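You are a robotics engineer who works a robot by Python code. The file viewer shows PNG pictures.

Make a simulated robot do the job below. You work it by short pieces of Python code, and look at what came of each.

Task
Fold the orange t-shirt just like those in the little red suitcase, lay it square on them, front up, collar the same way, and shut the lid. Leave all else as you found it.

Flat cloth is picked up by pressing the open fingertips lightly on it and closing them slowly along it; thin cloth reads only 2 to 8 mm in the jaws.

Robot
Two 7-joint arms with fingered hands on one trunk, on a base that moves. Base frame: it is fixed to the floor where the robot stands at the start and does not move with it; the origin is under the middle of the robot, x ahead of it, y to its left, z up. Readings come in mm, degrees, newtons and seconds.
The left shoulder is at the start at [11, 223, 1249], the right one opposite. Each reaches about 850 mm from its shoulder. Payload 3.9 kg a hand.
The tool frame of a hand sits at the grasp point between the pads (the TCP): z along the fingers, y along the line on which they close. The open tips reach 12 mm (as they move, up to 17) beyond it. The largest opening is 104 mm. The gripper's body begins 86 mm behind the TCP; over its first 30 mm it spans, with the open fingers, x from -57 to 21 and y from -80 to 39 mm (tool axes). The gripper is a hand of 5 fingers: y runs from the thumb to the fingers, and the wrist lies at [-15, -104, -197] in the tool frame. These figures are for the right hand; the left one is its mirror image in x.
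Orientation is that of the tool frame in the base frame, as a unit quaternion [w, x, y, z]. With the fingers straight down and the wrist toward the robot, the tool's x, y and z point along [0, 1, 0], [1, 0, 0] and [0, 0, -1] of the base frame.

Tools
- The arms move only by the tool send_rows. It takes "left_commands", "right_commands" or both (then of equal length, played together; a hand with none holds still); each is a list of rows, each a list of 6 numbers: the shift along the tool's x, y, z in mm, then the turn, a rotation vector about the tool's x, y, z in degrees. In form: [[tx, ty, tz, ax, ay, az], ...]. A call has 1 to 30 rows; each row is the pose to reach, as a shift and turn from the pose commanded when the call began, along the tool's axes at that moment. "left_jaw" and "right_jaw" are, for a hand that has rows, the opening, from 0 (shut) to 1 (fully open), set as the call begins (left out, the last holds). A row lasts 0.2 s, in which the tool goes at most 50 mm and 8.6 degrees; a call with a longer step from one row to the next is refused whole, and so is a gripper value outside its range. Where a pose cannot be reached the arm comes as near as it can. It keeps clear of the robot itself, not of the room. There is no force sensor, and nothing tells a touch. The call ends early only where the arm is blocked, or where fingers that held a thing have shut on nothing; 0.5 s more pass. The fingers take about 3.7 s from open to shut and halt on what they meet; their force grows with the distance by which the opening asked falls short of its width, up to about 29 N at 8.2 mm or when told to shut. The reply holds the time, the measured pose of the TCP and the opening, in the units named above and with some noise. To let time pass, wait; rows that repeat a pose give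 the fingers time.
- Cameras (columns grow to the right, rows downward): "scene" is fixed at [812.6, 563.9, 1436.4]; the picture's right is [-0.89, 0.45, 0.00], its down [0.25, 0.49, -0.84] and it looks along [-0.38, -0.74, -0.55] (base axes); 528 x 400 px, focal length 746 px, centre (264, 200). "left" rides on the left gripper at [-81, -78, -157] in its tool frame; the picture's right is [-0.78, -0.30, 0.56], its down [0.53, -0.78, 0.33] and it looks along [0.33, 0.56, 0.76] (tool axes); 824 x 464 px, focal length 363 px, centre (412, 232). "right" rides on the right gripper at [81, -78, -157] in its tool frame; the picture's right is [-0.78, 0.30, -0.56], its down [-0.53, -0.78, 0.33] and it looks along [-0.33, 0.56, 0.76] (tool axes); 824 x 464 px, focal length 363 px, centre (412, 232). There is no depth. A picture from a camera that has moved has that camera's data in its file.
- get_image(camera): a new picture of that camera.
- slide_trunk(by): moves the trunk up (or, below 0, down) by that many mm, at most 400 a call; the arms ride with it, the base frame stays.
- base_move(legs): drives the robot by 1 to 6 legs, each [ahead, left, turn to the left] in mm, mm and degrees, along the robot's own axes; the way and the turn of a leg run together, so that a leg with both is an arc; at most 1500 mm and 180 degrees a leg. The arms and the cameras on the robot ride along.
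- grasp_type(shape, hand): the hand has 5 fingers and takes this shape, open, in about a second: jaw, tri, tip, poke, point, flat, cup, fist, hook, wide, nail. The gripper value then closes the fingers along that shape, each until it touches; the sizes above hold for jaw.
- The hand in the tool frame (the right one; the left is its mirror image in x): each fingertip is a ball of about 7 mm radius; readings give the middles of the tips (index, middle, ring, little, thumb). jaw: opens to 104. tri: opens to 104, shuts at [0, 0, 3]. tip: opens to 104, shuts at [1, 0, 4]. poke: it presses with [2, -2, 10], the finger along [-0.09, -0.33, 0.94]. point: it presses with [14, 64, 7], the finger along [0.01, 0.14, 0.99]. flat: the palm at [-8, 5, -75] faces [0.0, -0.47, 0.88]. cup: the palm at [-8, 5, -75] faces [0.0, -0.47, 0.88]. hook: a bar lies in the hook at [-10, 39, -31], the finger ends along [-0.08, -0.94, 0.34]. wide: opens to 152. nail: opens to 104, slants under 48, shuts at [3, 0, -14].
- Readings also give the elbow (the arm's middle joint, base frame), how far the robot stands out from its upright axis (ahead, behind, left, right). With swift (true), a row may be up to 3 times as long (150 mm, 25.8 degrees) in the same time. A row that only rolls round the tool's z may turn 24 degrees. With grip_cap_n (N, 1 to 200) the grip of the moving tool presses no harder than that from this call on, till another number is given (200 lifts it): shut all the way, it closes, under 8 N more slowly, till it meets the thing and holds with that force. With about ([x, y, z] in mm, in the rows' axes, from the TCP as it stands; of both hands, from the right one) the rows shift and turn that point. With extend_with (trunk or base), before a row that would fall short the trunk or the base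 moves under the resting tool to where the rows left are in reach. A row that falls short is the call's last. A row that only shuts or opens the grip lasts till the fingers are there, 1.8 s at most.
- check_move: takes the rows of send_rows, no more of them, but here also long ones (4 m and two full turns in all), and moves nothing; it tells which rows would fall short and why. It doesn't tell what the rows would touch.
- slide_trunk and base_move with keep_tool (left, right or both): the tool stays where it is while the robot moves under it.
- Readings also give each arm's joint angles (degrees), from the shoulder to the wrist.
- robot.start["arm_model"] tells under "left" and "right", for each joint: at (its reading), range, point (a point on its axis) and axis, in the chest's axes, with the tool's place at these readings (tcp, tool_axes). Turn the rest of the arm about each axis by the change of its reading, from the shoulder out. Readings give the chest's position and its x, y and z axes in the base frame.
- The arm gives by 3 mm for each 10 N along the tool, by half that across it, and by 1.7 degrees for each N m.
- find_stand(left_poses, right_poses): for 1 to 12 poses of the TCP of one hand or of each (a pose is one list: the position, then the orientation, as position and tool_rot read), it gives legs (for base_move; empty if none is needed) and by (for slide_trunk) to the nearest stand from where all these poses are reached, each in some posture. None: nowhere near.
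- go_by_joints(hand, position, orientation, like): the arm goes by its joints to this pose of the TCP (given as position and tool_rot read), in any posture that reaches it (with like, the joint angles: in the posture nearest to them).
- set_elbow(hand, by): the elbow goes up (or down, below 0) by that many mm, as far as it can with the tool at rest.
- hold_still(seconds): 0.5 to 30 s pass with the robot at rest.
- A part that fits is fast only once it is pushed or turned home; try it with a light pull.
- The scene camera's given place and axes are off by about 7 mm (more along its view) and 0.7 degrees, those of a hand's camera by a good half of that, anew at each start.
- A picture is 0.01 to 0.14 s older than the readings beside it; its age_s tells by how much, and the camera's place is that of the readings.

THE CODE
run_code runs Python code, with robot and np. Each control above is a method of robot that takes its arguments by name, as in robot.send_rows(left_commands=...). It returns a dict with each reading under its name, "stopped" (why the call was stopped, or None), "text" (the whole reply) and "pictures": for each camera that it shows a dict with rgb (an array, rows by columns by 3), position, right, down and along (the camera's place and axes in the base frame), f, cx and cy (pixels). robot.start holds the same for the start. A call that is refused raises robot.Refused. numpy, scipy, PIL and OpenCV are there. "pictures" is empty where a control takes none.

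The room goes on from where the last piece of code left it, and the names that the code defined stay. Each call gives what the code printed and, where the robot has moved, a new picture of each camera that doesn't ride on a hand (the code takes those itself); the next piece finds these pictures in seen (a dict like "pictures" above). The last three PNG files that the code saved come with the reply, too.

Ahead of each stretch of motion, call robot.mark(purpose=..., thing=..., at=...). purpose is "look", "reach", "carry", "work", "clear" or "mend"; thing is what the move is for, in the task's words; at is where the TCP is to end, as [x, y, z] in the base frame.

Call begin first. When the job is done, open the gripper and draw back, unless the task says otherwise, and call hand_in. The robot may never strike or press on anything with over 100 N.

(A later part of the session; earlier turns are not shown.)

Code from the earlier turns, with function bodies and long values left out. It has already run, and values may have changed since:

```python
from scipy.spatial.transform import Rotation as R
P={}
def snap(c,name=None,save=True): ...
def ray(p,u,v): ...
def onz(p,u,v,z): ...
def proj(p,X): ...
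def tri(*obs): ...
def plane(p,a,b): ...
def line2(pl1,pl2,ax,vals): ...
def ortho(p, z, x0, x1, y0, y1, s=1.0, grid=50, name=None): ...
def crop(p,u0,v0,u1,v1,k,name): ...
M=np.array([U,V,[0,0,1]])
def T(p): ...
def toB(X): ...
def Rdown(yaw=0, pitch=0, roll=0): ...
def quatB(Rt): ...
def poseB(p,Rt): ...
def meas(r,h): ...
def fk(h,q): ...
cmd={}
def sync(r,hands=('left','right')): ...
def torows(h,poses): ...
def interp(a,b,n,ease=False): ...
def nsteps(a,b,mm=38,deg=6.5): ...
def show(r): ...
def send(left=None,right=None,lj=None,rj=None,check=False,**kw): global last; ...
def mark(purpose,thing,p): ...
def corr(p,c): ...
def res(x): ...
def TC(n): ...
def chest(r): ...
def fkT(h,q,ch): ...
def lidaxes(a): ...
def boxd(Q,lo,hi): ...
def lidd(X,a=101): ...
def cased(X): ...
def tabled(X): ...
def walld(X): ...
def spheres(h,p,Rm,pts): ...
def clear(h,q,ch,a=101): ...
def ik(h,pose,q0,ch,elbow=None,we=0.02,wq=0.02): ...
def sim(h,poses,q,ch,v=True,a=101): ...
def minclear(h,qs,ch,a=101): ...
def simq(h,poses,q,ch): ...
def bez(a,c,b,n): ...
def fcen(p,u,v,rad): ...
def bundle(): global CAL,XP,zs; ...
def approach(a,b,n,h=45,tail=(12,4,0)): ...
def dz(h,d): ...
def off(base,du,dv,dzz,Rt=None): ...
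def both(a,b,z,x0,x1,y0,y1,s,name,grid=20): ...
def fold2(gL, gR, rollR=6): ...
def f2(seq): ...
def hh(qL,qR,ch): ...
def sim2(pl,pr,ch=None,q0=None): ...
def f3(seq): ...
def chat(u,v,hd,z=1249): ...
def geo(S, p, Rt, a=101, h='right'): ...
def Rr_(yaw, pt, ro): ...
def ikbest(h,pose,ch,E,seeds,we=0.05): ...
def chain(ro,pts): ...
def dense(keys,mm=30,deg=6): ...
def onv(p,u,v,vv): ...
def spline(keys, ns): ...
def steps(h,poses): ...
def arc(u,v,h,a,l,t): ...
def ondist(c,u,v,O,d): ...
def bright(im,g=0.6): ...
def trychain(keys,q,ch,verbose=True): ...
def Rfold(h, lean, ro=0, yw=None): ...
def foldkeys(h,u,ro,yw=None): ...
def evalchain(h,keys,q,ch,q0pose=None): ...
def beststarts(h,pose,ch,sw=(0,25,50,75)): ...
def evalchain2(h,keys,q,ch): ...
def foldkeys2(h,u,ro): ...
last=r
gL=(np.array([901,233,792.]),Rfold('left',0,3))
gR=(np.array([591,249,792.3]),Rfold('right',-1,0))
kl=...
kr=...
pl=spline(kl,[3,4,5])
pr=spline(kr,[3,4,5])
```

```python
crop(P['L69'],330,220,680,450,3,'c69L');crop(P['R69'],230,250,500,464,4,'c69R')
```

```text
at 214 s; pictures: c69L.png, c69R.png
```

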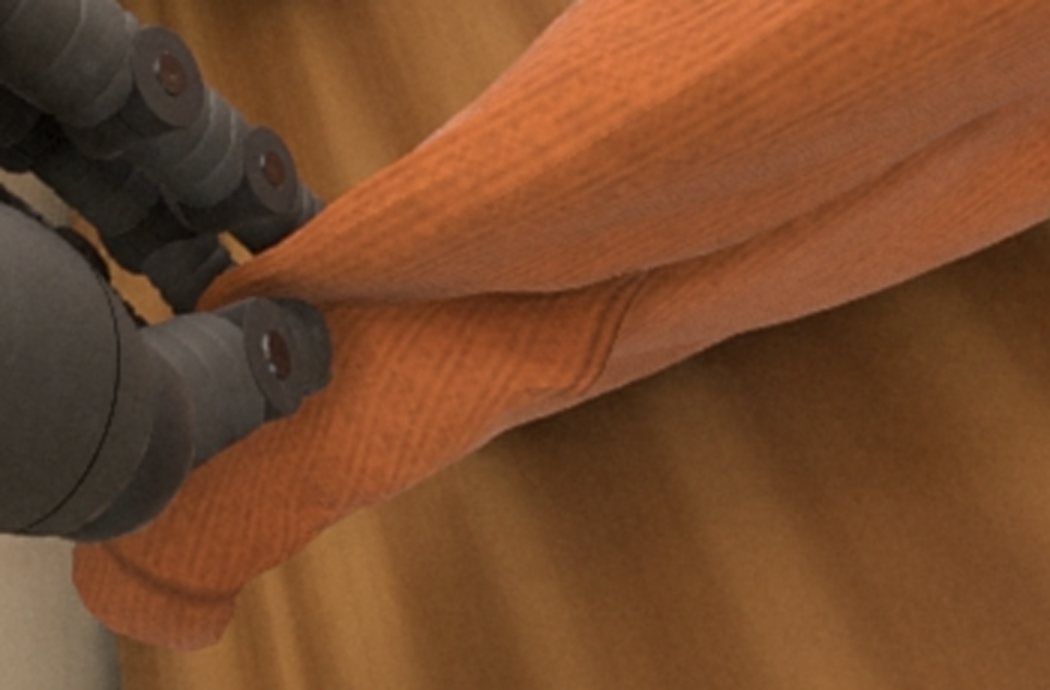

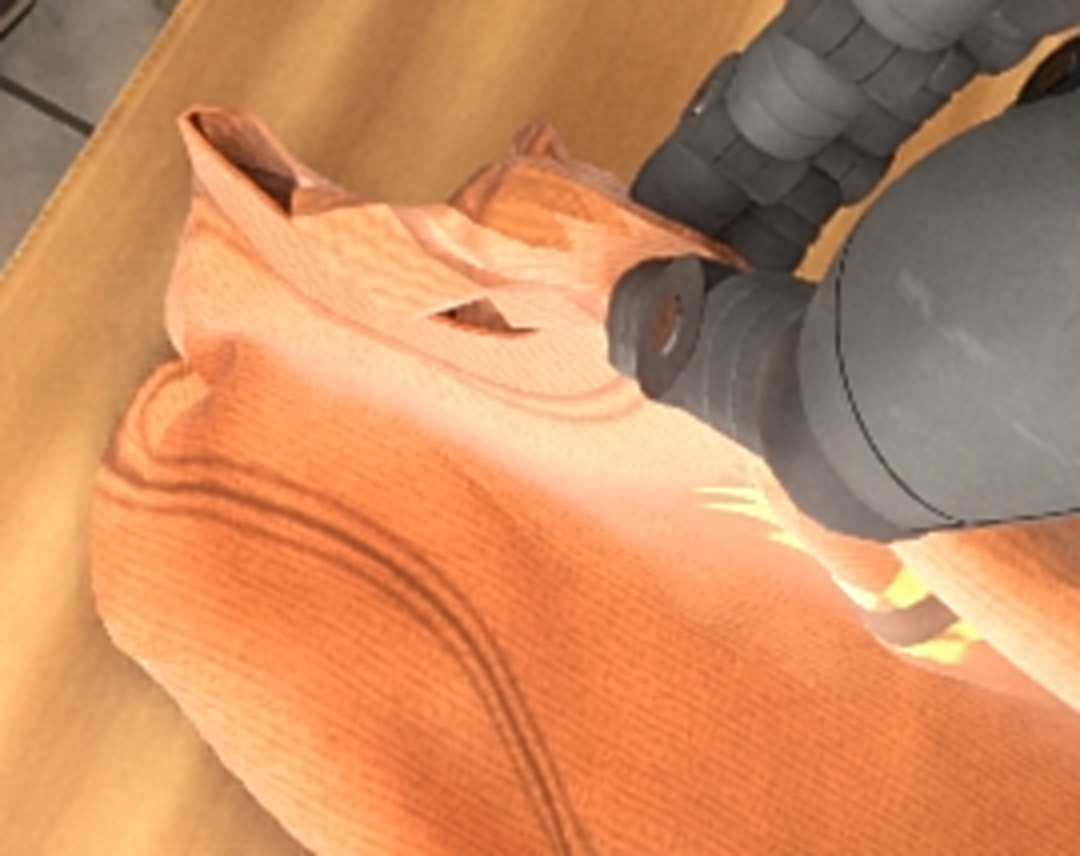

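```python
CH=chest(last)
kl=[cmd['left'],(np.array([903,165,893.]),Rfold('left',18,6)),(np.array([903,222,835.]),Rfold('left',26,5)),(np.array([902,268,803.]),Rfold('left',26,4))]
kr=[cmd['right'],(np.array([589,167,893.]),Rfold('right',18,0)),(np.array([589,222,835.]),Rfold('right',26,0)),(np.array([589,268,803.]),Rfold('right',26,0))]
pl=spline(kl,[5,5,5]);pr=spline(kr,[5,5,5])
print(steps('left',pl),steps('right',pr));sim2(pl,pr)
mark('work','orange t-shirt',pl[-1][0])
r=send(left=pl,right=pr)
snap('left','L70');snap('right','R70')
```

```text
(np.float64(17.4), np.float64(2.0)) (np.float64(17.2), np.float64(2.0))
L 0.0 [ 38.  53. -30.  63. 121. -60. -84.] [629.9 574.4 971.9] {'lid': (308, 21), 'case': (251, 21), 'tab': (37, 22), 'wall': (169, 13)}
R 0.0 [ 80. -19. -97.  76.  83. -75. -28.] [ 450.6    1.1 1057.3] {'lid': (74, 9), 'case': (282, 22), 'tab': (25, 21), 'wall': (197, 5)}
hands (147, 1, 23)
t 218.0 stopped None base [233.  261.6] -33.2 chest [ 228.1  269.4 1133. ]
  left [901.8 267.2 802.3] open 0.0 err [-0.2 -0.8 -0.7] 0.2 elbow [629.4 577.  972. ] q [ 38.2  53.6 -30.5  64.6 120.7 -58.6 -82.7]
  right [587.5 267.4 802.5] open 0.0 err [-1.5 -0.6 -0.5] 0.3 elbow [ 445.1   -1.8 1040. ] q [ 77.2 -17.8 -93.2  77.8  78.5 -79.  -27.5]
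at 218 s; pictures: scene, L70.png, R70.png
```

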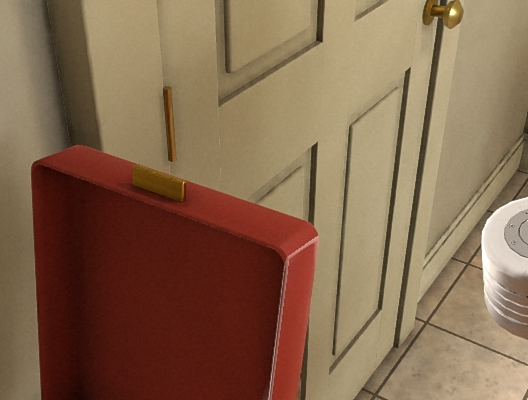

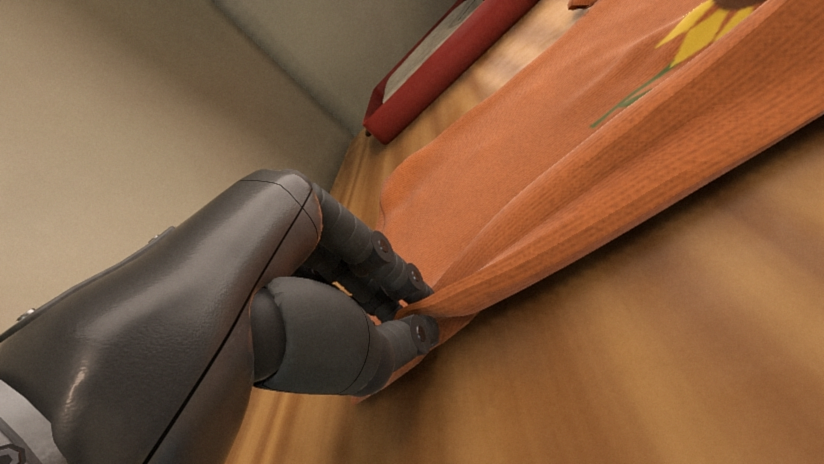

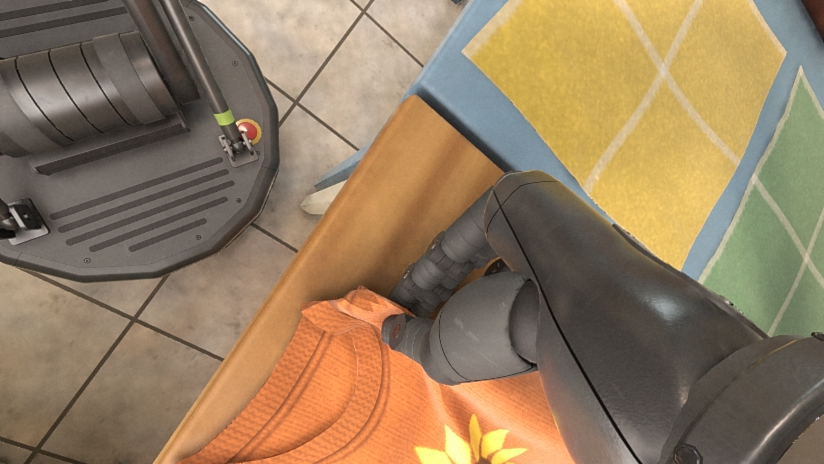

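```python
CH=chest(last)
def rel(h,u,ro,v0,sg,l0,l1,z=803):
    a=cmd[h];b=(np.array([u,v0+sg*19,z+1.]),Rfold(h,l1,ro))
    return interp(a,b,5)+[off(b,0,sg*1,10),off(b,0,sg*1,28)]
pl=rel('left',902,4,268,1,26,10);pr=rel('right',589,0,268,1,26,10)
pl+=bez(pl[-1],[902,280,900],(np.array([905,190,905.]),Rfold('left',0,6)),7)
pr+=bez(pr[-1],[589,280,900],(np.array([592,170,905.]),Rfold('right',0,0)),7)
print(steps('left',pl),steps('right',pr));sim2(pl,pr)
mark('clear','orange t-shirt',pl[-1][0])
r=send(left=pl,right=pr,lj=0.43,rj=0.43)
snap('left','L71');snap('right','R71')
both('L71','R71',786,520,1000,-40,360,1.5,'o71',grid=20)
```

```text
(np.float64(24.2), np.float64(3.2)) (np.float64(29.5), np.float64(3.2))
L 0.0 [ 69.  47. -49.  71.  87. -72. -44.] [ 689.4  504.  1040.1] {'lid': (353, 21), 'case': (288, 21), 'tab': (40, 22), 'wall': (168, 20)}
R 0.0 [ 75.   7. -72.  91.  97. -78. -44.] [ 385.2 -128.3 1030.9] {'lid': (89, 9), 'case': (266, 5), 'tab': (27, 21), 'wall': (220, 5)}
hands (154, 1, 23)
t 221.9 stopped None base [233.  261.6] -33.2 chest [ 228.   267.8 1133.7]
  left [904.  188.  903.4] open 44.6 err [-1.  -2.  -1.6] 0.2 elbow [ 688.3  503.8 1042. ] q [ 68.7  47.1 -49.9  71.9  86.9 -71.6 -43.9]
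  right [590.7 168.7 904.9] open 44.3 err [-1.3 -1.3 -0.1] 0.1 elbow [ 385.3 -144.2 1068. ] q [ 82.5   9.3 -80.8  91.7 104.1 -70.2 -45.4]
at 222 s; pictures: scene, L71.png, R71.png, o71.png
```

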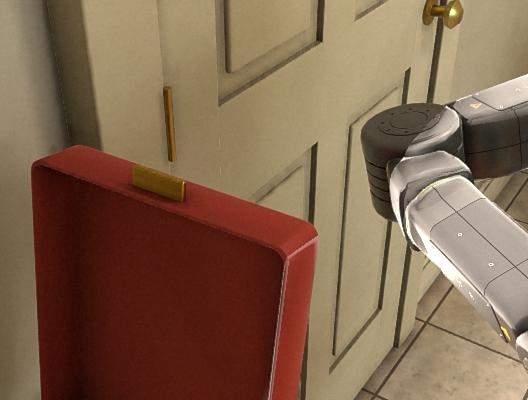

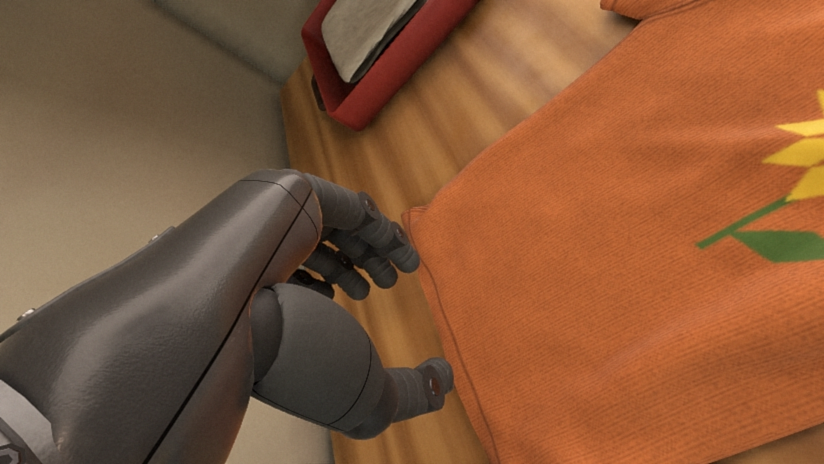

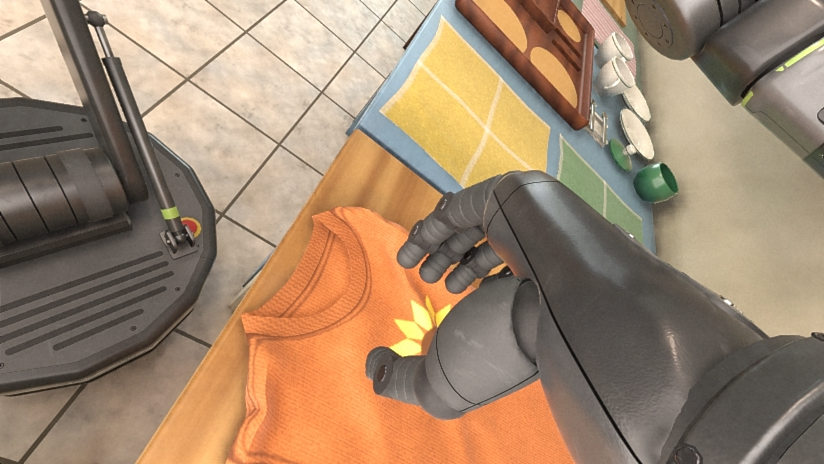

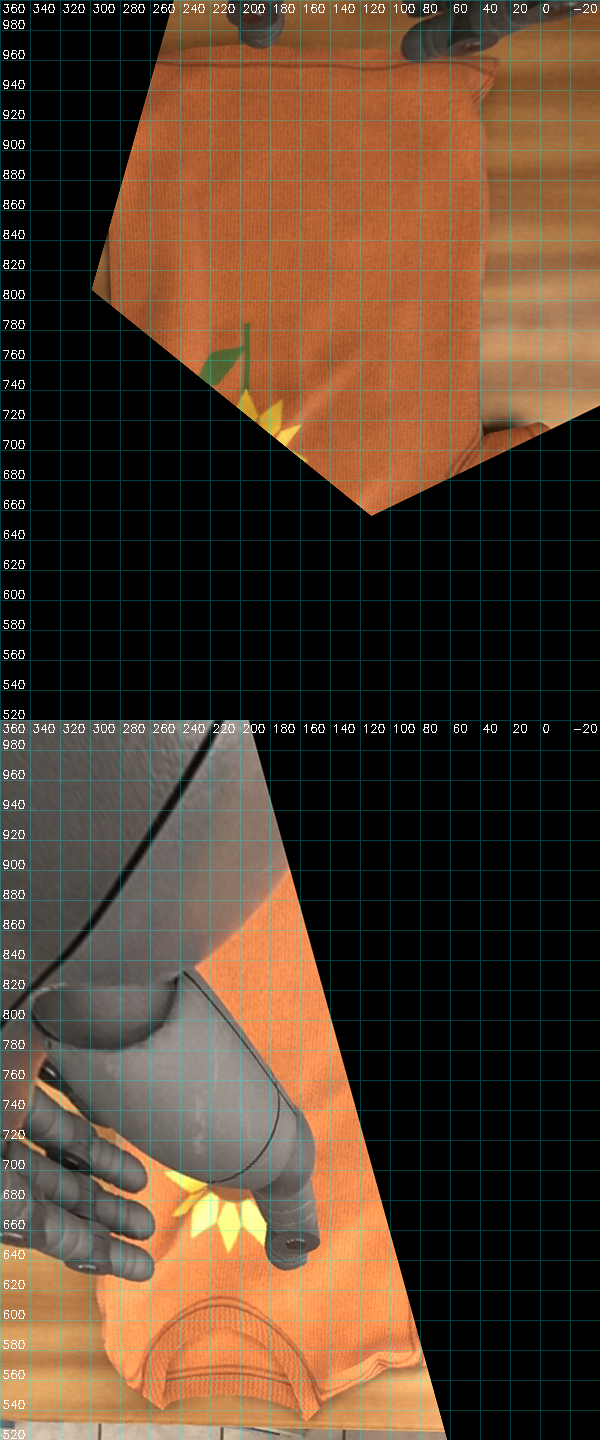

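```python
CH=chest(last)
gL=(np.array([924,113,791.5]),Rfold('left',0,4));gR=(np.array([588,125,792.]),Rfold('right',-1,0))
pl=approach(cmd['left'],gL,6,h=60,tail=(9,3,0));pr=approach(cmd['right'],gR,6,h=60,tail=(9,3,0))
print(steps('left',pl),steps('right',pr));sim2(pl,pr)
mark('reach','orange t-shirt',gL[0])
r=send(left=pl,right=pr)
snap('left','L72');snap('right','R72')
both('L72','R72',784,520,1000,-40,300,1.5,'o72',grid=20)
```

```text
(np.float64(29.5), np.float64(0.3)) (np.float64(21.7), np.float64(0.2))
L 0.0 [ 68.  28. -53.  43.  85. -63. -58.] [ 685.   401.3 1010.1] {'lid': (297, 21), 'case': (187, 20), 'tab': (31, 21), 'wall': (147, 13)}
R 0.0 [ 72.  14. -85.  86. 100. -65. -60.] [ 353.7 -153.8 1008.8] {'lid': (72, 10), 'case': (182, 13), 'tab': (33, 21), 'wall': (190, 5)}
hands (163, 23, 18)
t 224.2 stopped None base [233.  261.6] -33.2 chest [ 226.6  267.5 1134.1]
  left [922.5 110.  792.6] open 45.0 err [-1.5 -3.   1.1] 0.4 elbow [ 683.8  401.9 1009. ] q [ 67.3  28.2 -51.5  43.8  84.2 -62.8 -57.6]
  right [586.  123.8 792.7] open 44.5 err [-2.  -1.2  0.7] 0.2 elbow [ 351.2 -156.6 1010. ] q [ 71.7  14.4 -85.3  86.5 100.1 -65.4 -59.4]
at 224 s; pictures: scene, L72.png, R72.png, o72.png
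```

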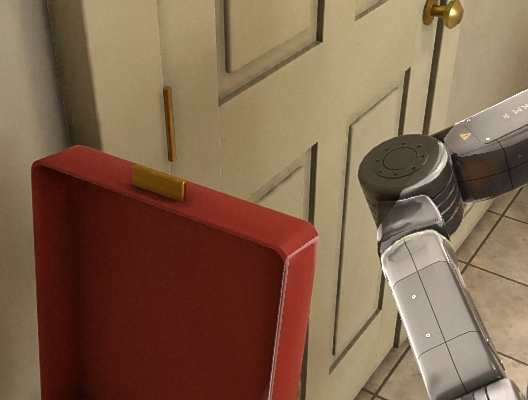

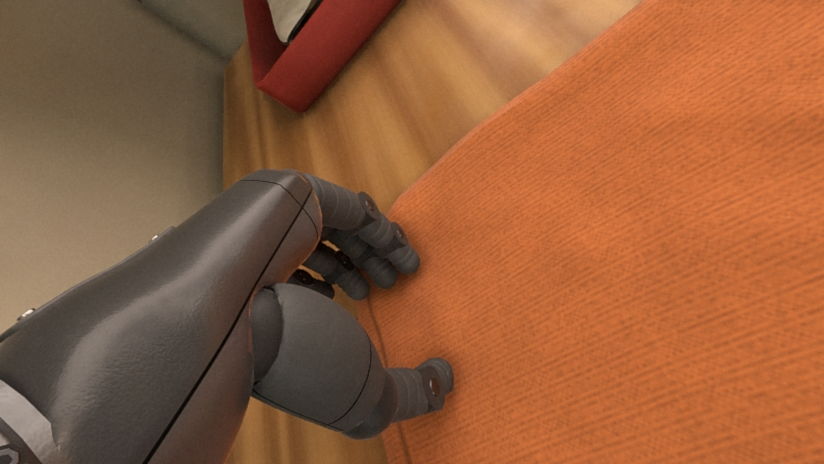

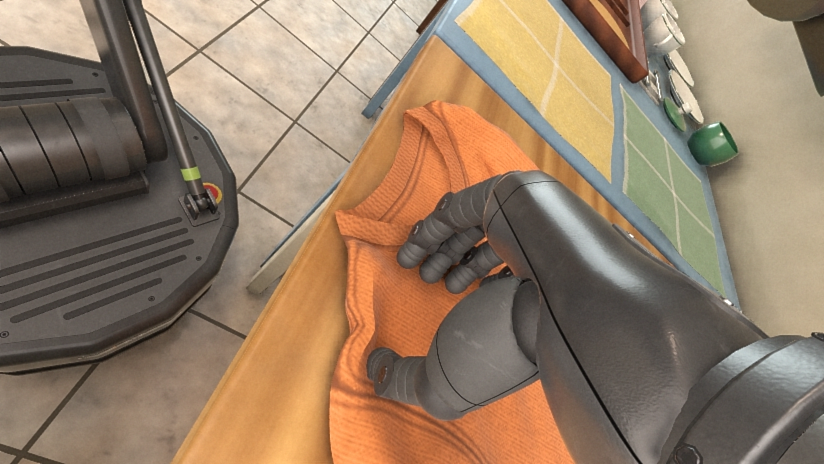

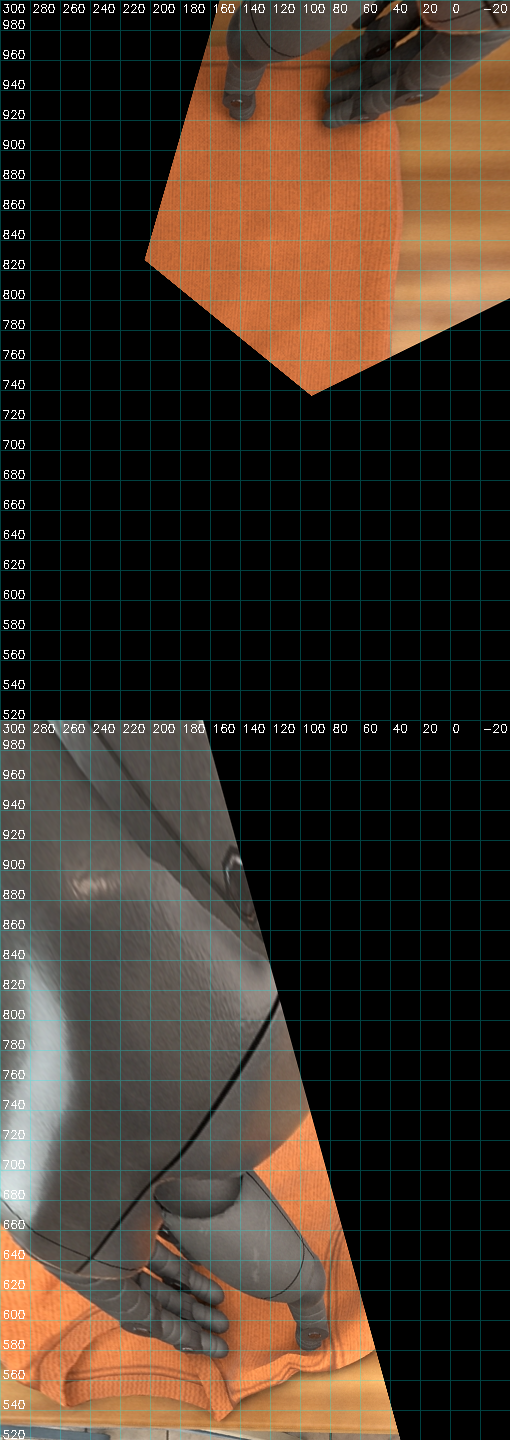

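```python
mark('work','orange t-shirt',[924,250,935])
pl=interp(gL,off(gL,0,20,-0.7),7);pr=interp(gR,off(gR,0,20,-1),7)
r=send(left=pl+[pl[-1]]*2,right=pr+[pr[-1]]*2,lj=0,rj=0,grip_cap_n=18)
print('\n'.join(l for l in last['text'].split('\n') if 'fingertips' in l))
snap('left','L73');snap('right','R73')
```

```text
t 226.6 stopped None base [233.  261.6] -33.2 chest [ 225.9  267.5 1134. ]
  left [922.3 129.2 793.4] open 0.0 err [-1.7 -3.8  2.6] 0.3 elbow [ 682.8  419.9 1005. ] q [ 65.8  31.2 -50.6  47.2  84.7 -63.5 -57.3]
  right [586.4 143.6 793.2] open 0.0 err [-1.6 -1.4  2.2] 0.2 elbow [ 359.5 -146.4 1008. ] q [ 71.5  12.1 -85.7  86.7  98.7 -64.6 -56.9]
left_fingertips: [[-1.8, 4.8, 5.3], [10.0, 4.9, 4.8], [28.2, -0.3, 1.2], [43.1, 1.7, -12.1], [1.3, -11.7, 4.0]]
right_fingertips: [[4.8, 1.1, 4.4], [-11.0, 2.8, 4.3], [-27.6, 0.3, 1.7], [-42.1, 1.7, -11.8], [-0.5, -12.4, 3.9]]
at 227 s; pictures: scene, L73.png, R73.png
```

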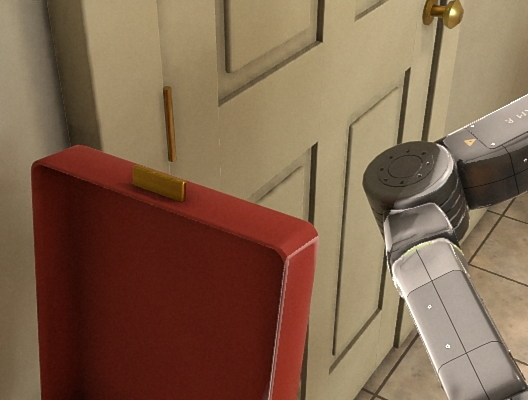

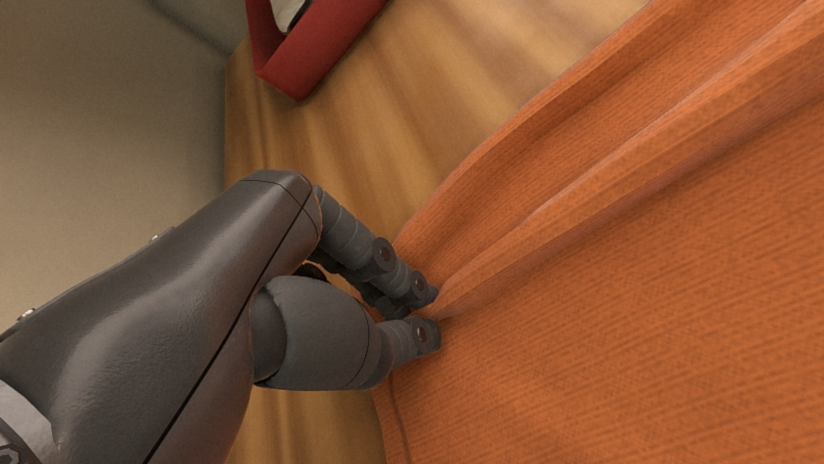

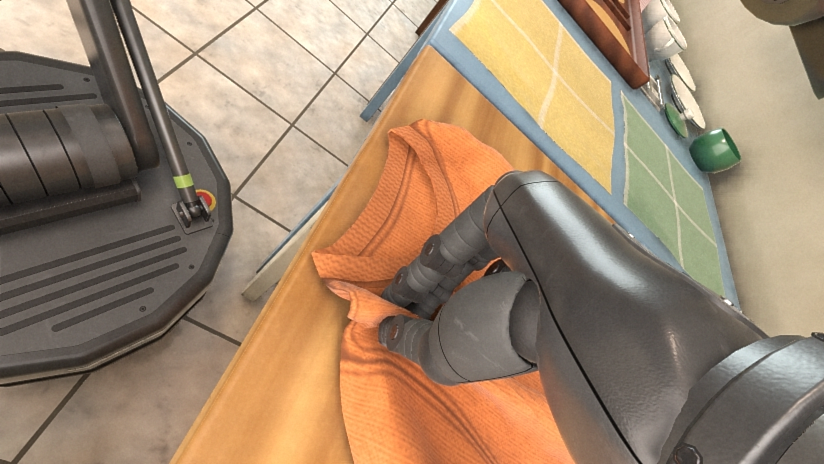

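```python
CH=chest(last)
kl=[cmd['left'],(np.array([925,152,818.]),Rfold('left',-1,4)),(np.array([926,205,872.]),Rfold('left',-3,5)),(np.array([926,258,922.]),Rfold('left',-6,5))]
kr=[cmd['right'],(np.array([588,163,818.]),Rfold('right',-2,0)),(np.array([587,214,872.]),Rfold('right',-4,0,86)),(np.array([587,263,922.]),Rfold('right',-6,0,82))]
pl=spline(kl,[3,4,5]);pr=spline(kr,[3,4,5])
print(steps('left',pl),steps('right',pr));sim2(pl,pr)
r=send(left=pl,right=pr)
snap('left','L74');snap('right','R74')
```

```text
(np.float64(20.2), np.float64(0.6)) (np.float64(19.8), np.float64(1.3))
L 0.0 [ 72.  50. -49.  65.  87. -81. -50.] [ 687.8  518.4 1060.2] {'lid': (315, 21), 'case': (212, 20), 'tab': (39, 21), 'wall': (146, 13)}
R 0.0 [ 81.   1. -81.  94.  97. -61. -28.] [ 410.4 -104.3 1061.6] {'lid': (89, 10), 'case': (202, 13), 'tab': (40, 21), 'wall': (206, 5)}
hands (154, 3, 19)
t 229.6 stopped None base [233.  261.6] -33.2 chest [ 227.8  269.  1134.6]
  left [924.4 256.5 920.9] open 0.0 err [-1.6 -1.5 -1.1] 0.2 elbow [ 688.2  521.3 1061. ] q [ 71.9  50.7 -49.6  67.4  87.5 -80.4 -48.8]
  right [585.6 261.8 921.5] open 0.0 err [-1.4 -1.2 -0.5] 0.2 elbow [ 409.2 -109.6 1066. ] q [ 82.1   1.9 -81.8  95.3  97.5 -59.9 -27.3]
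at 231 s; pictures: scene, L74.png, R74.png
```

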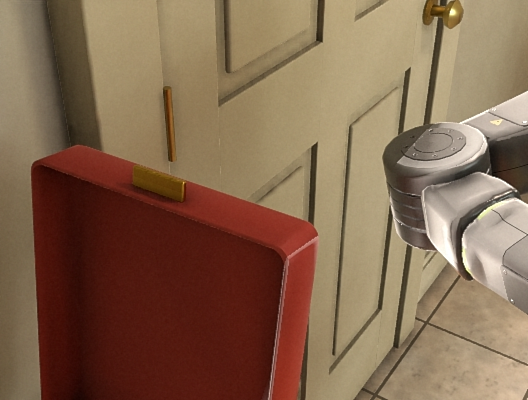

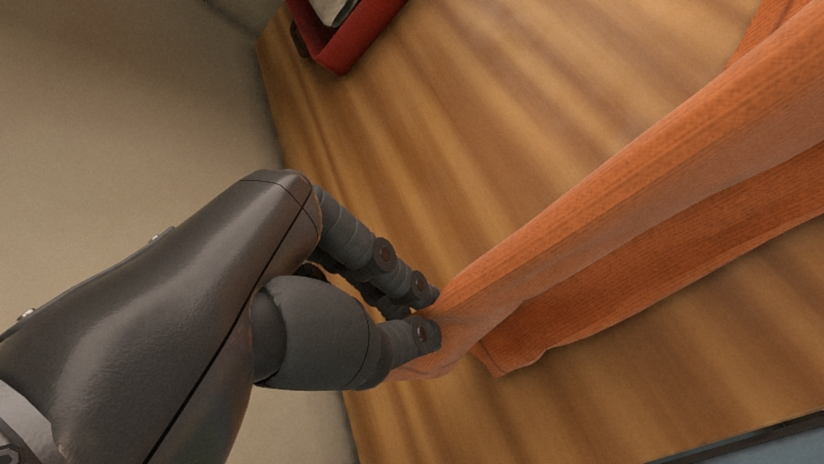

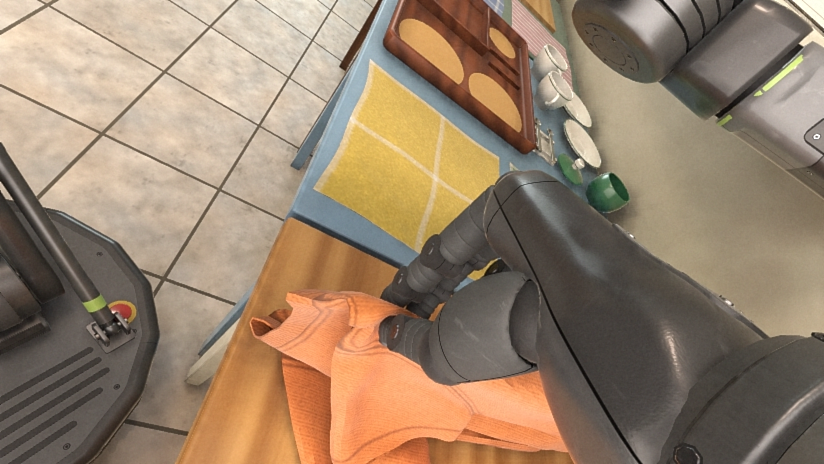

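```python
crop(P['R74'],230,260,600,464,3,'c74R');crop(P['L74'],620,0,824,160,4,'c74L')
Rc=TC('R74');L=TC('L74');print(Rc['position'],L['position'])
for px in [(337,462),(462,432),(335,350)]:
    print(px,[onz(Rc,*px,z).round() for z in (900,870,840,810,790)])
for px in [(728,68),(765,3),(283,358),(300,460)]:
    print(px,[onz(L if px[0]>700 else Rc,*px,z).round() for z in (850,820,786)])
print('left hem corner',onz(L,497,377,786),onz(L,545,352,786),onz(L,820,215,786))
```

```text
[ 494.5  184.1 1070.6] [ 834.3  309.5 1067.6]
(337, 462) [array([575., 191., 900.]), array([589., 192., 870.]), array([603., 193., 840.]), array([617., 194., 810.]), array([626., 195., 790.])]
(462, 432) [array([645., 214., 900.]), array([672., 220., 870.]), array([698., 225., 840.]), array([724., 230., 810.]), array([742., 234., 790.])]
(335, 350) [array([561., 236., 900.]), array([573., 245., 870.]), array([585., 254., 840.]), array([597., 263., 810.]), array([605., 269., 790.])]
(728, 68) [array([745., 213., 850.]), array([732., 200., 820.]), array([718., 185., 786.])]
(765, 3) [array([715., 196., 850.]), array([699., 181., 820.]), array([680., 163., 786.])]
(283, 358) [array([551., 238., 850.]), array([559., 245., 820.]), array([568., 253., 786.])]
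(300, 460) [array([577., 191., 850.]), array([588., 192., 820.]), array([600., 193., 786.])]
left hem corner [960.7 286.2 786. ] [917.7 285.8 786. ] [746.6 286.8 786. ]
at 231 s; pictures: c74R.png, c74L.png
```

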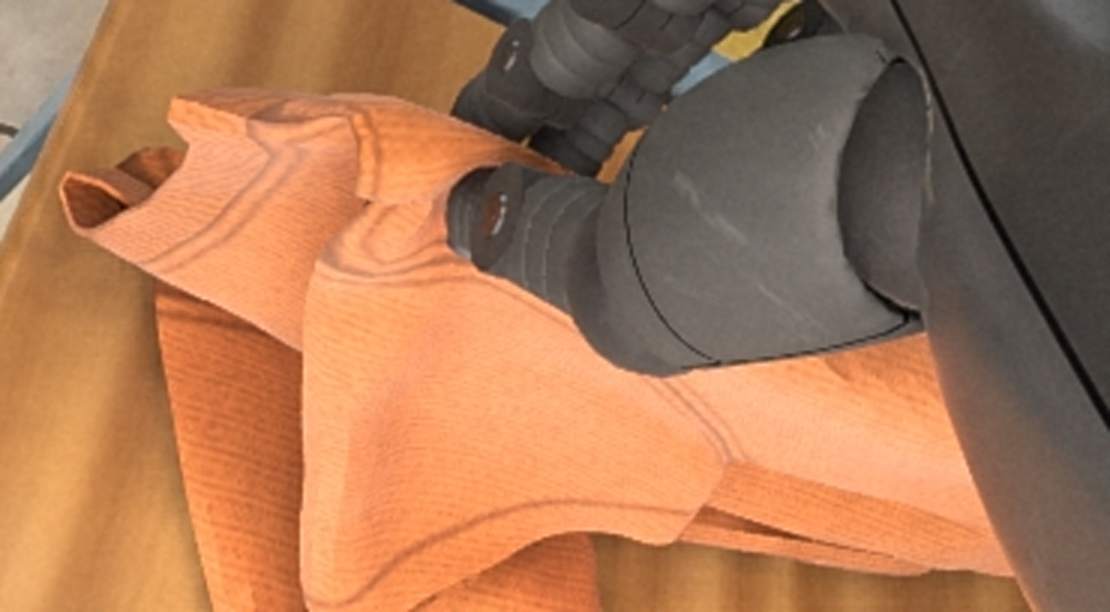

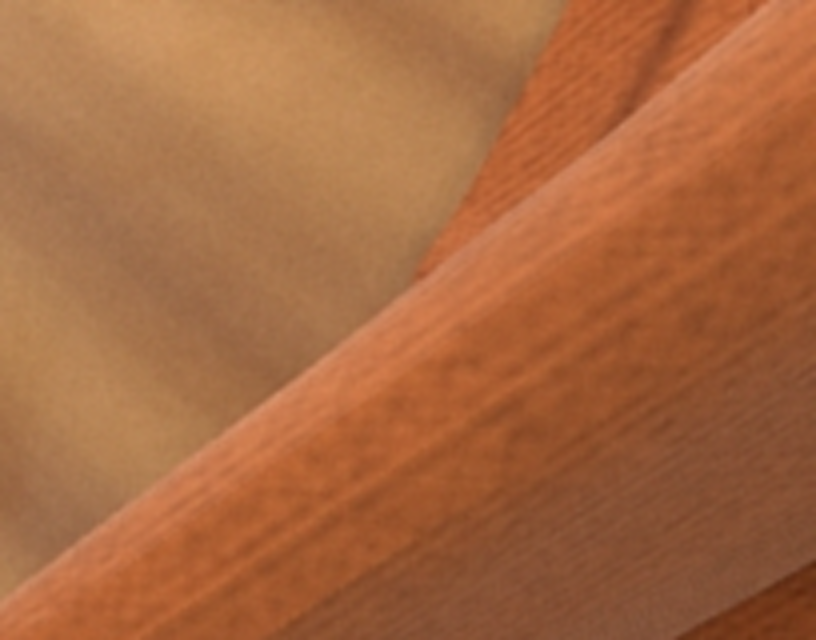

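```python
CH=chest(last)
pl=interp(cmd['left'],(np.array([926,282,922.]),Rfold('left',-28,5)),6,True)
pr=interp(cmd['right'],(np.array([587,295,926.]),Rfold('right',-38,0,86)),6,True)
print(steps('left',pl),steps('right',pr));sim2(pl,pr)
r=send(left=pl,right=pr)
snap('left','L75');snap('right','R75')
```

```text
(np.float64(4.9), np.float64(4.5)) (np.float64(6.6), np.float64(6.6))
L 0.0 [ 81.  44. -60.  61.  75. -94. -47.] [ 702.9  479.8 1084.7] {'lid': (420, 21), 'case': (353, 21), 'tab': (141, 21), 'wall': (146, 20)}
R 0.0 [ 60.   4. -69.  90. 113. -54. -56.] [362.9 -93.6 952.1] {'lid': (111, 7), 'case': (241, 10), 'tab': (146, 22), 'wall': (237, 5)}
hands (136, 3, 21)
t 237.6 stopped None base [233.  261.6] -33.2 chest [ 227.8  268.3 1134.6]
  left [925.1 280.4 920.2] open 0.0 err [-0.9 -1.6 -1.8] 0.2 elbow [ 701.  480. 1083.] q [ 80.4  44.3 -59.5  62.1  74.5 -93.7 -46. ]
  right [585.6 294.3 926.3] open 0.0 err [-1.4 -0.7  0.3] 0.1 elbow [360.8 -97.2 951. ] q [ 59.5   4.4 -69.4  91.2 112.4 -53.9 -55.6]
at 238 s; pictures: scene, L75.png, R75.png
```

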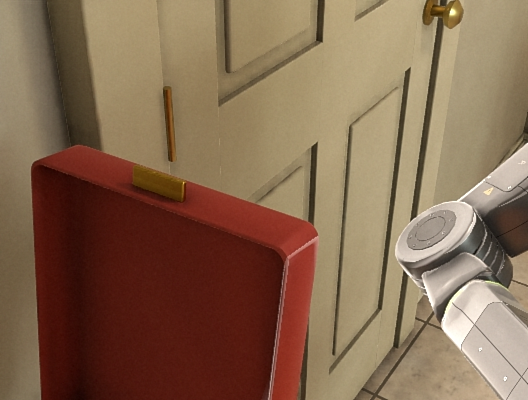

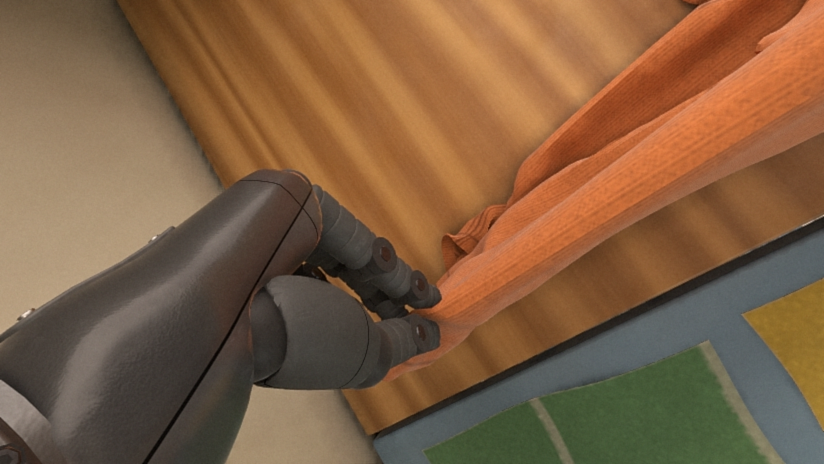

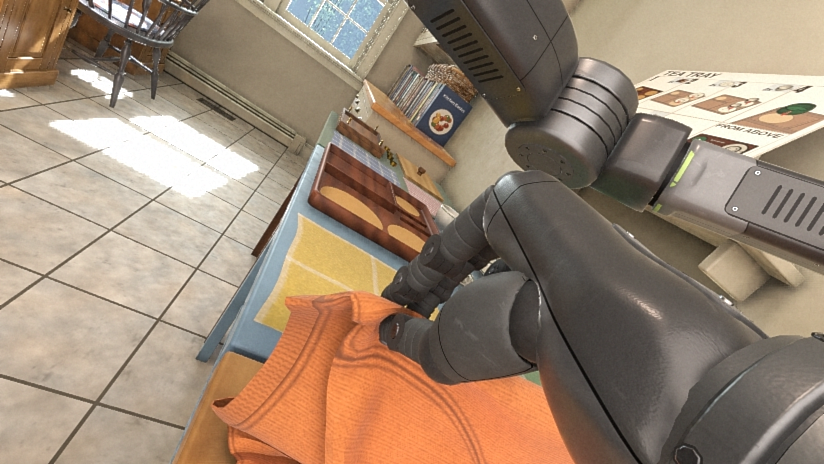

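```python
CH=chest(last)
kl=[cmd['left'],(np.array([926,262,900.]),Rfold('left',-29,5)),(np.array([926,200,856.]),Rfold('left',-28,5)),(np.array([925,134,805.]),Rfold('left',-24,4))]
kr=[cmd['right'],(np.array([587,278,900.]),Rfold('right',-38,0,87)),(np.array([587,213,856.]),Rfold('right',-33,0,89)),(np.array([588,146,805.]),Rfold('right',-25,0,90))]
pl=spline(kl,[3,5,6]);pr=spline(kr,[3,5,6])
print(steps('left',pl),steps('right',pr));sim2(pl,pr)
```

```text
(np.float64(16.3), np.float64(0.7)) (np.float64(16.9), np.float64(1.4))
L 0.0 [ 79.  17. -62.  26.  71. -76. -54.] [ 682.8  327.4 1056.1] {'lid': (292, 23), 'case': (193, 18), 'tab': (28, 21), 'wall': (146, 13)}
R 0.0 [ 58.  15. -70.  79. 113. -70. -77.] [ 319.5 -139.   946.7] {'lid': (50, 13), 'case': (120, 13), 'tab': (40, 22), 'wall': (209, 5)}
hands (140, 3, 21)
at 238 s; pictures: none, as the robot has not moved
```

```python
mark('work','orange t-shirt',pl[-1][0])
r=send(left=pl,right=pr)
snap('left','L76');snap('right','R76')
```

```text
t 241.2 stopped None base [233.  261.6] -33.2 chest [ 227.5  266.5 1134.2]
  left [924.1 132.6 803.4] open 0.0 err [-0.9 -1.4 -1.6] 0.4 elbow [ 683.9  333.3 1054. ] q [ 78.3  18.  -62.8  29.1  71.  -75.9 -52. ]
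  right [586.2 145.1 804.4] open 0.0 err [-1.8 -0.9 -0.6] 0.4 elbow [ 315.4 -142.4  946. ] q [ 57.6  15.5 -70.   79.8 113.5 -69.  -77. ]
at 242 s; pictures: scene, L76.png, R76.png
```

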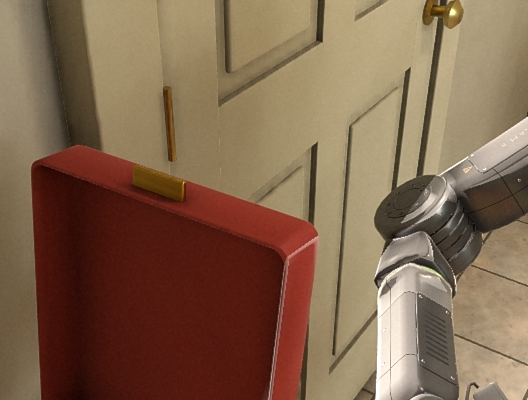

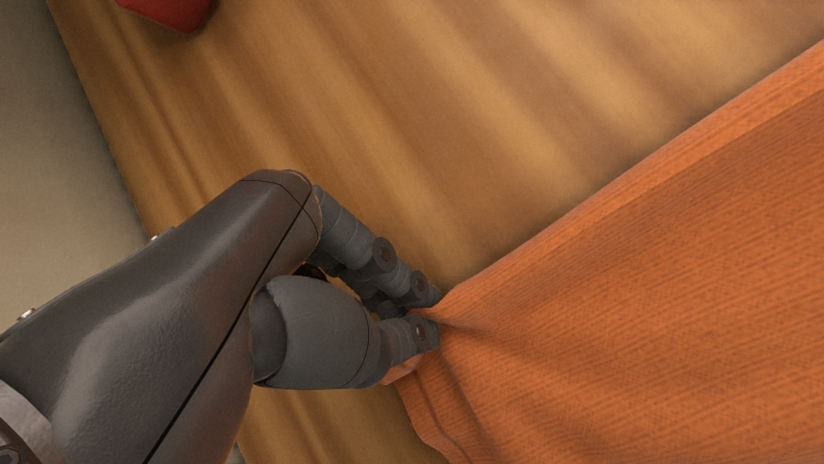

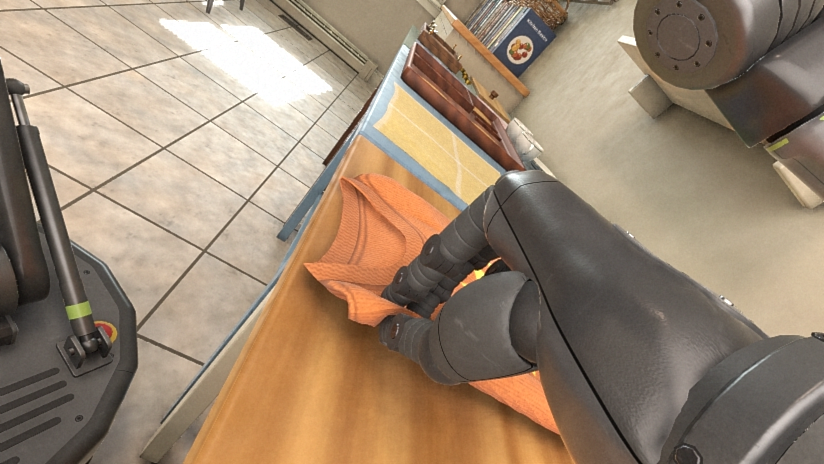

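```python
CH=chest(last)
pl=rel('left',925,4,134,-1,-24,-10,803);pr=rel('right',588,0,146,-1,-25,-10,803)
pl+=bez(pl[-1],[920,120,900],(np.array([790,255,950.]),Rfold('left',0,0,-70)),10)
pr+=bez(pr[-1],[588,128,900],(np.array([590,130,935.]),Rfold('right',0,0,30)),10)
print(steps('left',pl),steps('right',pr));sim2(pl,pr)
mark('clear','orange t-shirt',pl[-1][0])
r=send(left=pl,right=pr,lj=0.43,rj=0.43)
snap('left','L77');snap('right','R77')
both('L77','R77',790,520,1000,20,380,1.5,'o77',grid=20)
```

```text
(np.float64(37.1), np.float64(2.8)) (np.float64(18.0), np.float64(6.1))
L 0.0 [ 59.  70. -44. 110.  84. -68.  -2.] [ 640.6  622.1 1070.2] {'lid': (296, 21), 'case': (183, 20), 'tab': (30, 21), 'wall': (146, 13)}
R 0.0 [ 80.  18. -76. 115.  63. -72.  32.] [ 347.4 -182.7 1060.5] {'lid': (53, 12), 'case': (128, 13), 'tab': (43, 22), 'wall': (157, 5)}
hands (150, 23, 18)
t 246.1 stopped None base [233.  261.6] -33.2 chest [ 227.4  268.  1132.7]
  left [789.1 254.9 949.5] open 44.9 err [-0.9 -0.1 -0.5] 0.3 elbow [ 641.1  622.3 1071.1] q [ 60.5  69.8 -45.6 110.7  84.2 -68.3  -1.4]
  right [588.7 129.6 934.9] open 45.4 err [-1.3 -0.4 -0.1] 0.3 elbow [ 344.  -188.4 1075. ] q [ 83.4  19.8 -78.4 116.2  64.6 -69.5  33. ]
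at 246 s; pictures: scene, L77.png, R77.png, o77.png
```

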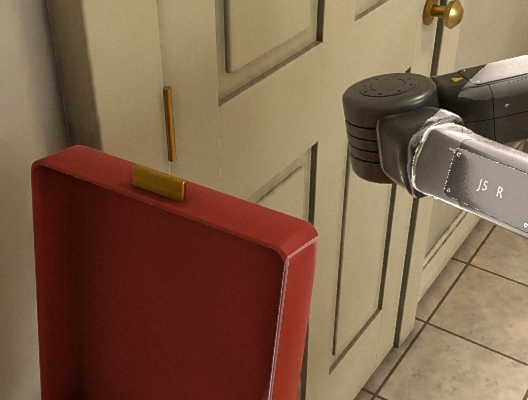

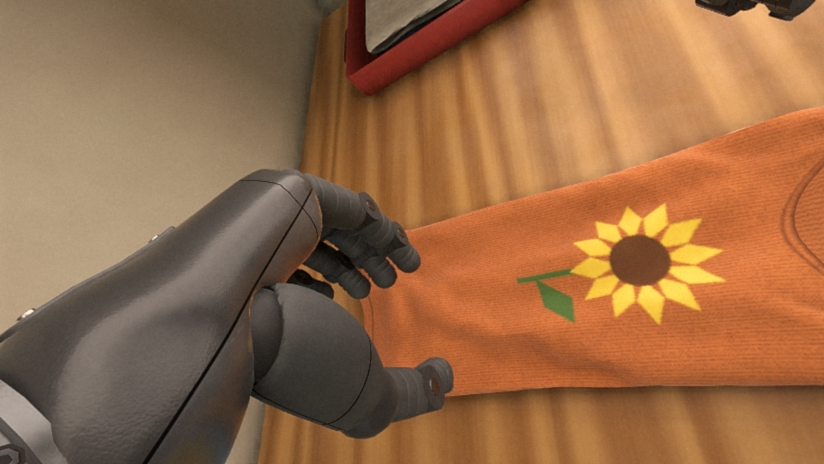

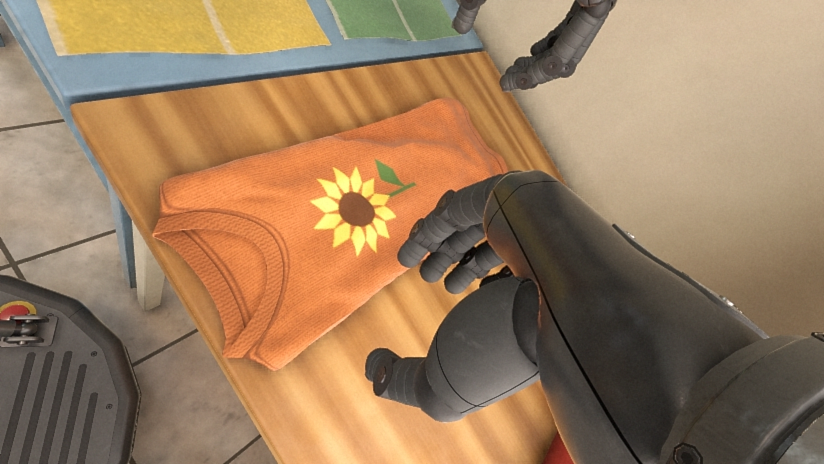

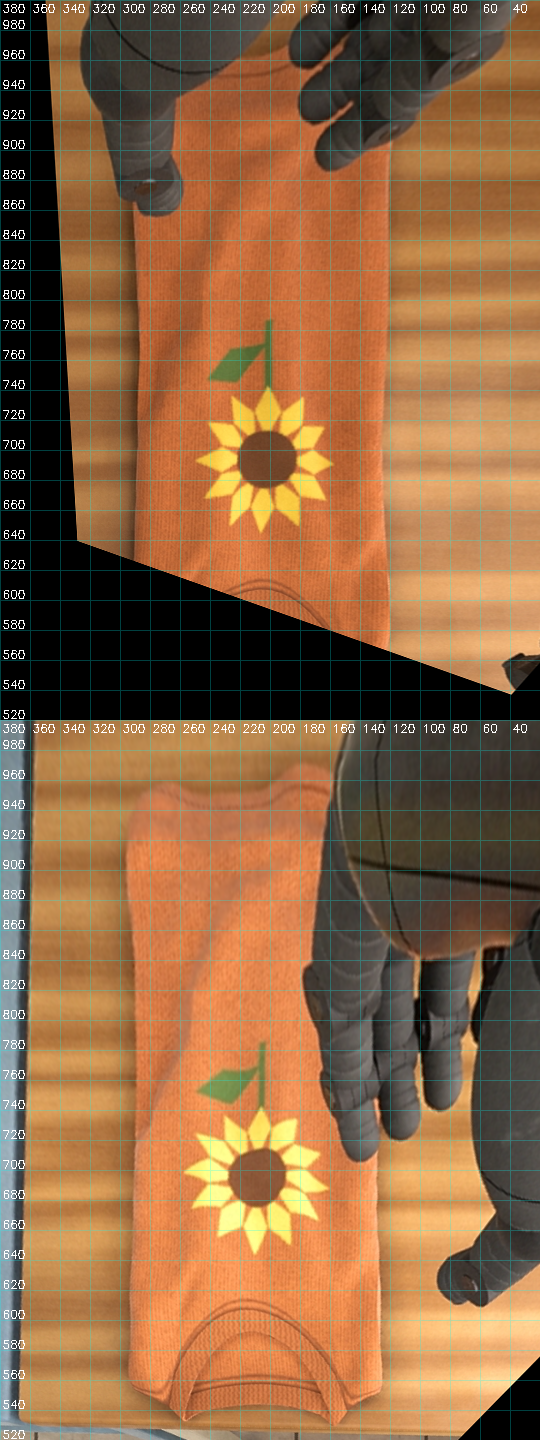

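```python
CH=chest(last)
def chlow(u,v,hd):
    # chest for the present trunk height at another stand
    b=M[:2,:2]@np.array(last['robot x, y, heading'][:2]);h0=last['robot x, y, heading'][2]-30.6
    Rz=R.from_euler('z',hd-h0,degrees=True).as_matrix();c=chest(last)
    return np.array([u,v,0])+Rz@(c[0]-np.array([b[0],b[1],0])),Rz@c[1]
for el in (0,-130):
    qR=np.array(last['right_joint angles']);qL=np.array(last['left_joint angles'])
    if el:
        E=fkT('right',qR,CH)[2][3]
        qR,_=ik('right',cmd['right'],qR,CH,elbow=np.array([350,-60,930.]),we=0.2);qR,_=ik('right',cmd['right'],qR,CH)
    for hd in np.linspace(-33.2,0,6):
        ch=chlow(233+10*(hd+33.2)/33.2,262,hd);qR,e=ik('right',cmd['right'],qR,ch);qL,e2=ik('left',cmd['left'],qL,ch)
        print(el,round(hd),round(e),qR.round(),fkT('right',qR,ch)[2][3],clear('right',qR,ch)['lid'],'|',round(e2),qL.round())
```

```text
0 -33 0 [ 83.  19. -79. 115.  65. -70.  33.] [ 346.3 -185.7 1075.2] (122, 9) | 0 [ 60.  70. -46. 110.  84. -68.  -2.]
0 -27 0 [ 83.  27. -78. 121.  63. -71.  38.] [ 368.6 -198.6 1074.8] (109, 9) | 0 [ 66.  58. -49. 105.  81. -72.  -4.]
0 -20 0 [ 82.  34. -77. 127.  61. -73.  42.] [ 391.2 -209.4 1075.4] (96, 9) | 0 [ 70.  47. -52.  99.  80. -74.  -6.]
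0 -13 0 [ 81.  42. -75. 132.  60. -75.  47.] [ 413.4 -218.2 1077.4] (85, 9) | 0 [ 73.  38. -55.  93.  79. -75.  -9.]
0 -7 0 [ 80.  50. -74. 138.  59. -76.  51.] [ 434.6 -225.1 1081.4] (71, 8) | 0 [ 75.  28. -57.  86.  79. -75. -13.]
0 0 0 [ 79.  59. -73. 144.  59. -76.  55.] [ 453.8 -230.3 1087.9] (58, 8) | 0 [ 77.  19. -59.  79.  79. -75. -17.]
-130 -33 0 [  50.    1.  -45.  115.   43. -102.    9.] [345.5 -69.8 913.9] (155, 11) | 0 [ 60.  70. -46. 110.  84. -68.  -2.]
-130 -27 0 [  48.    6.  -41.  121.   43. -105.   13.] [364.3 -77.7 906. ] (151, 10) | 0 [ 66.  58. -49. 105.  81. -72.  -4.]
-130 -20 0 [  46.   11.  -37.  127.   42. -108.   16.] [383.5 -84.2 899. ] (145, 10) | 0 [ 70.  47. -52.  99.  80. -74.  -6.]
-130 -13 0 [  43.   16.  -32.  132.   42. -110.   19.] [403.  -89.4 892.9] (138, 9) | 0 [ 73.  38. -55.  93.  79. -75.  -9.]
-130 -7 0 [  39.   21.  -27.  138.   43. -113.   22.] [422.3 -93.2 887.9] (130, 9) | 0 [ 75.  28. -57.  86.  79. -75. -13.]
-130 0 0 [  35.   26.  -20.  144.   44. -115.   25.] [441.1 -97.  884.6] (113, 5) | 0 [ 77.  19. -59.  79.  79. -75. -17.]
at 246 s; pictures: none, as the robot has not moved
```

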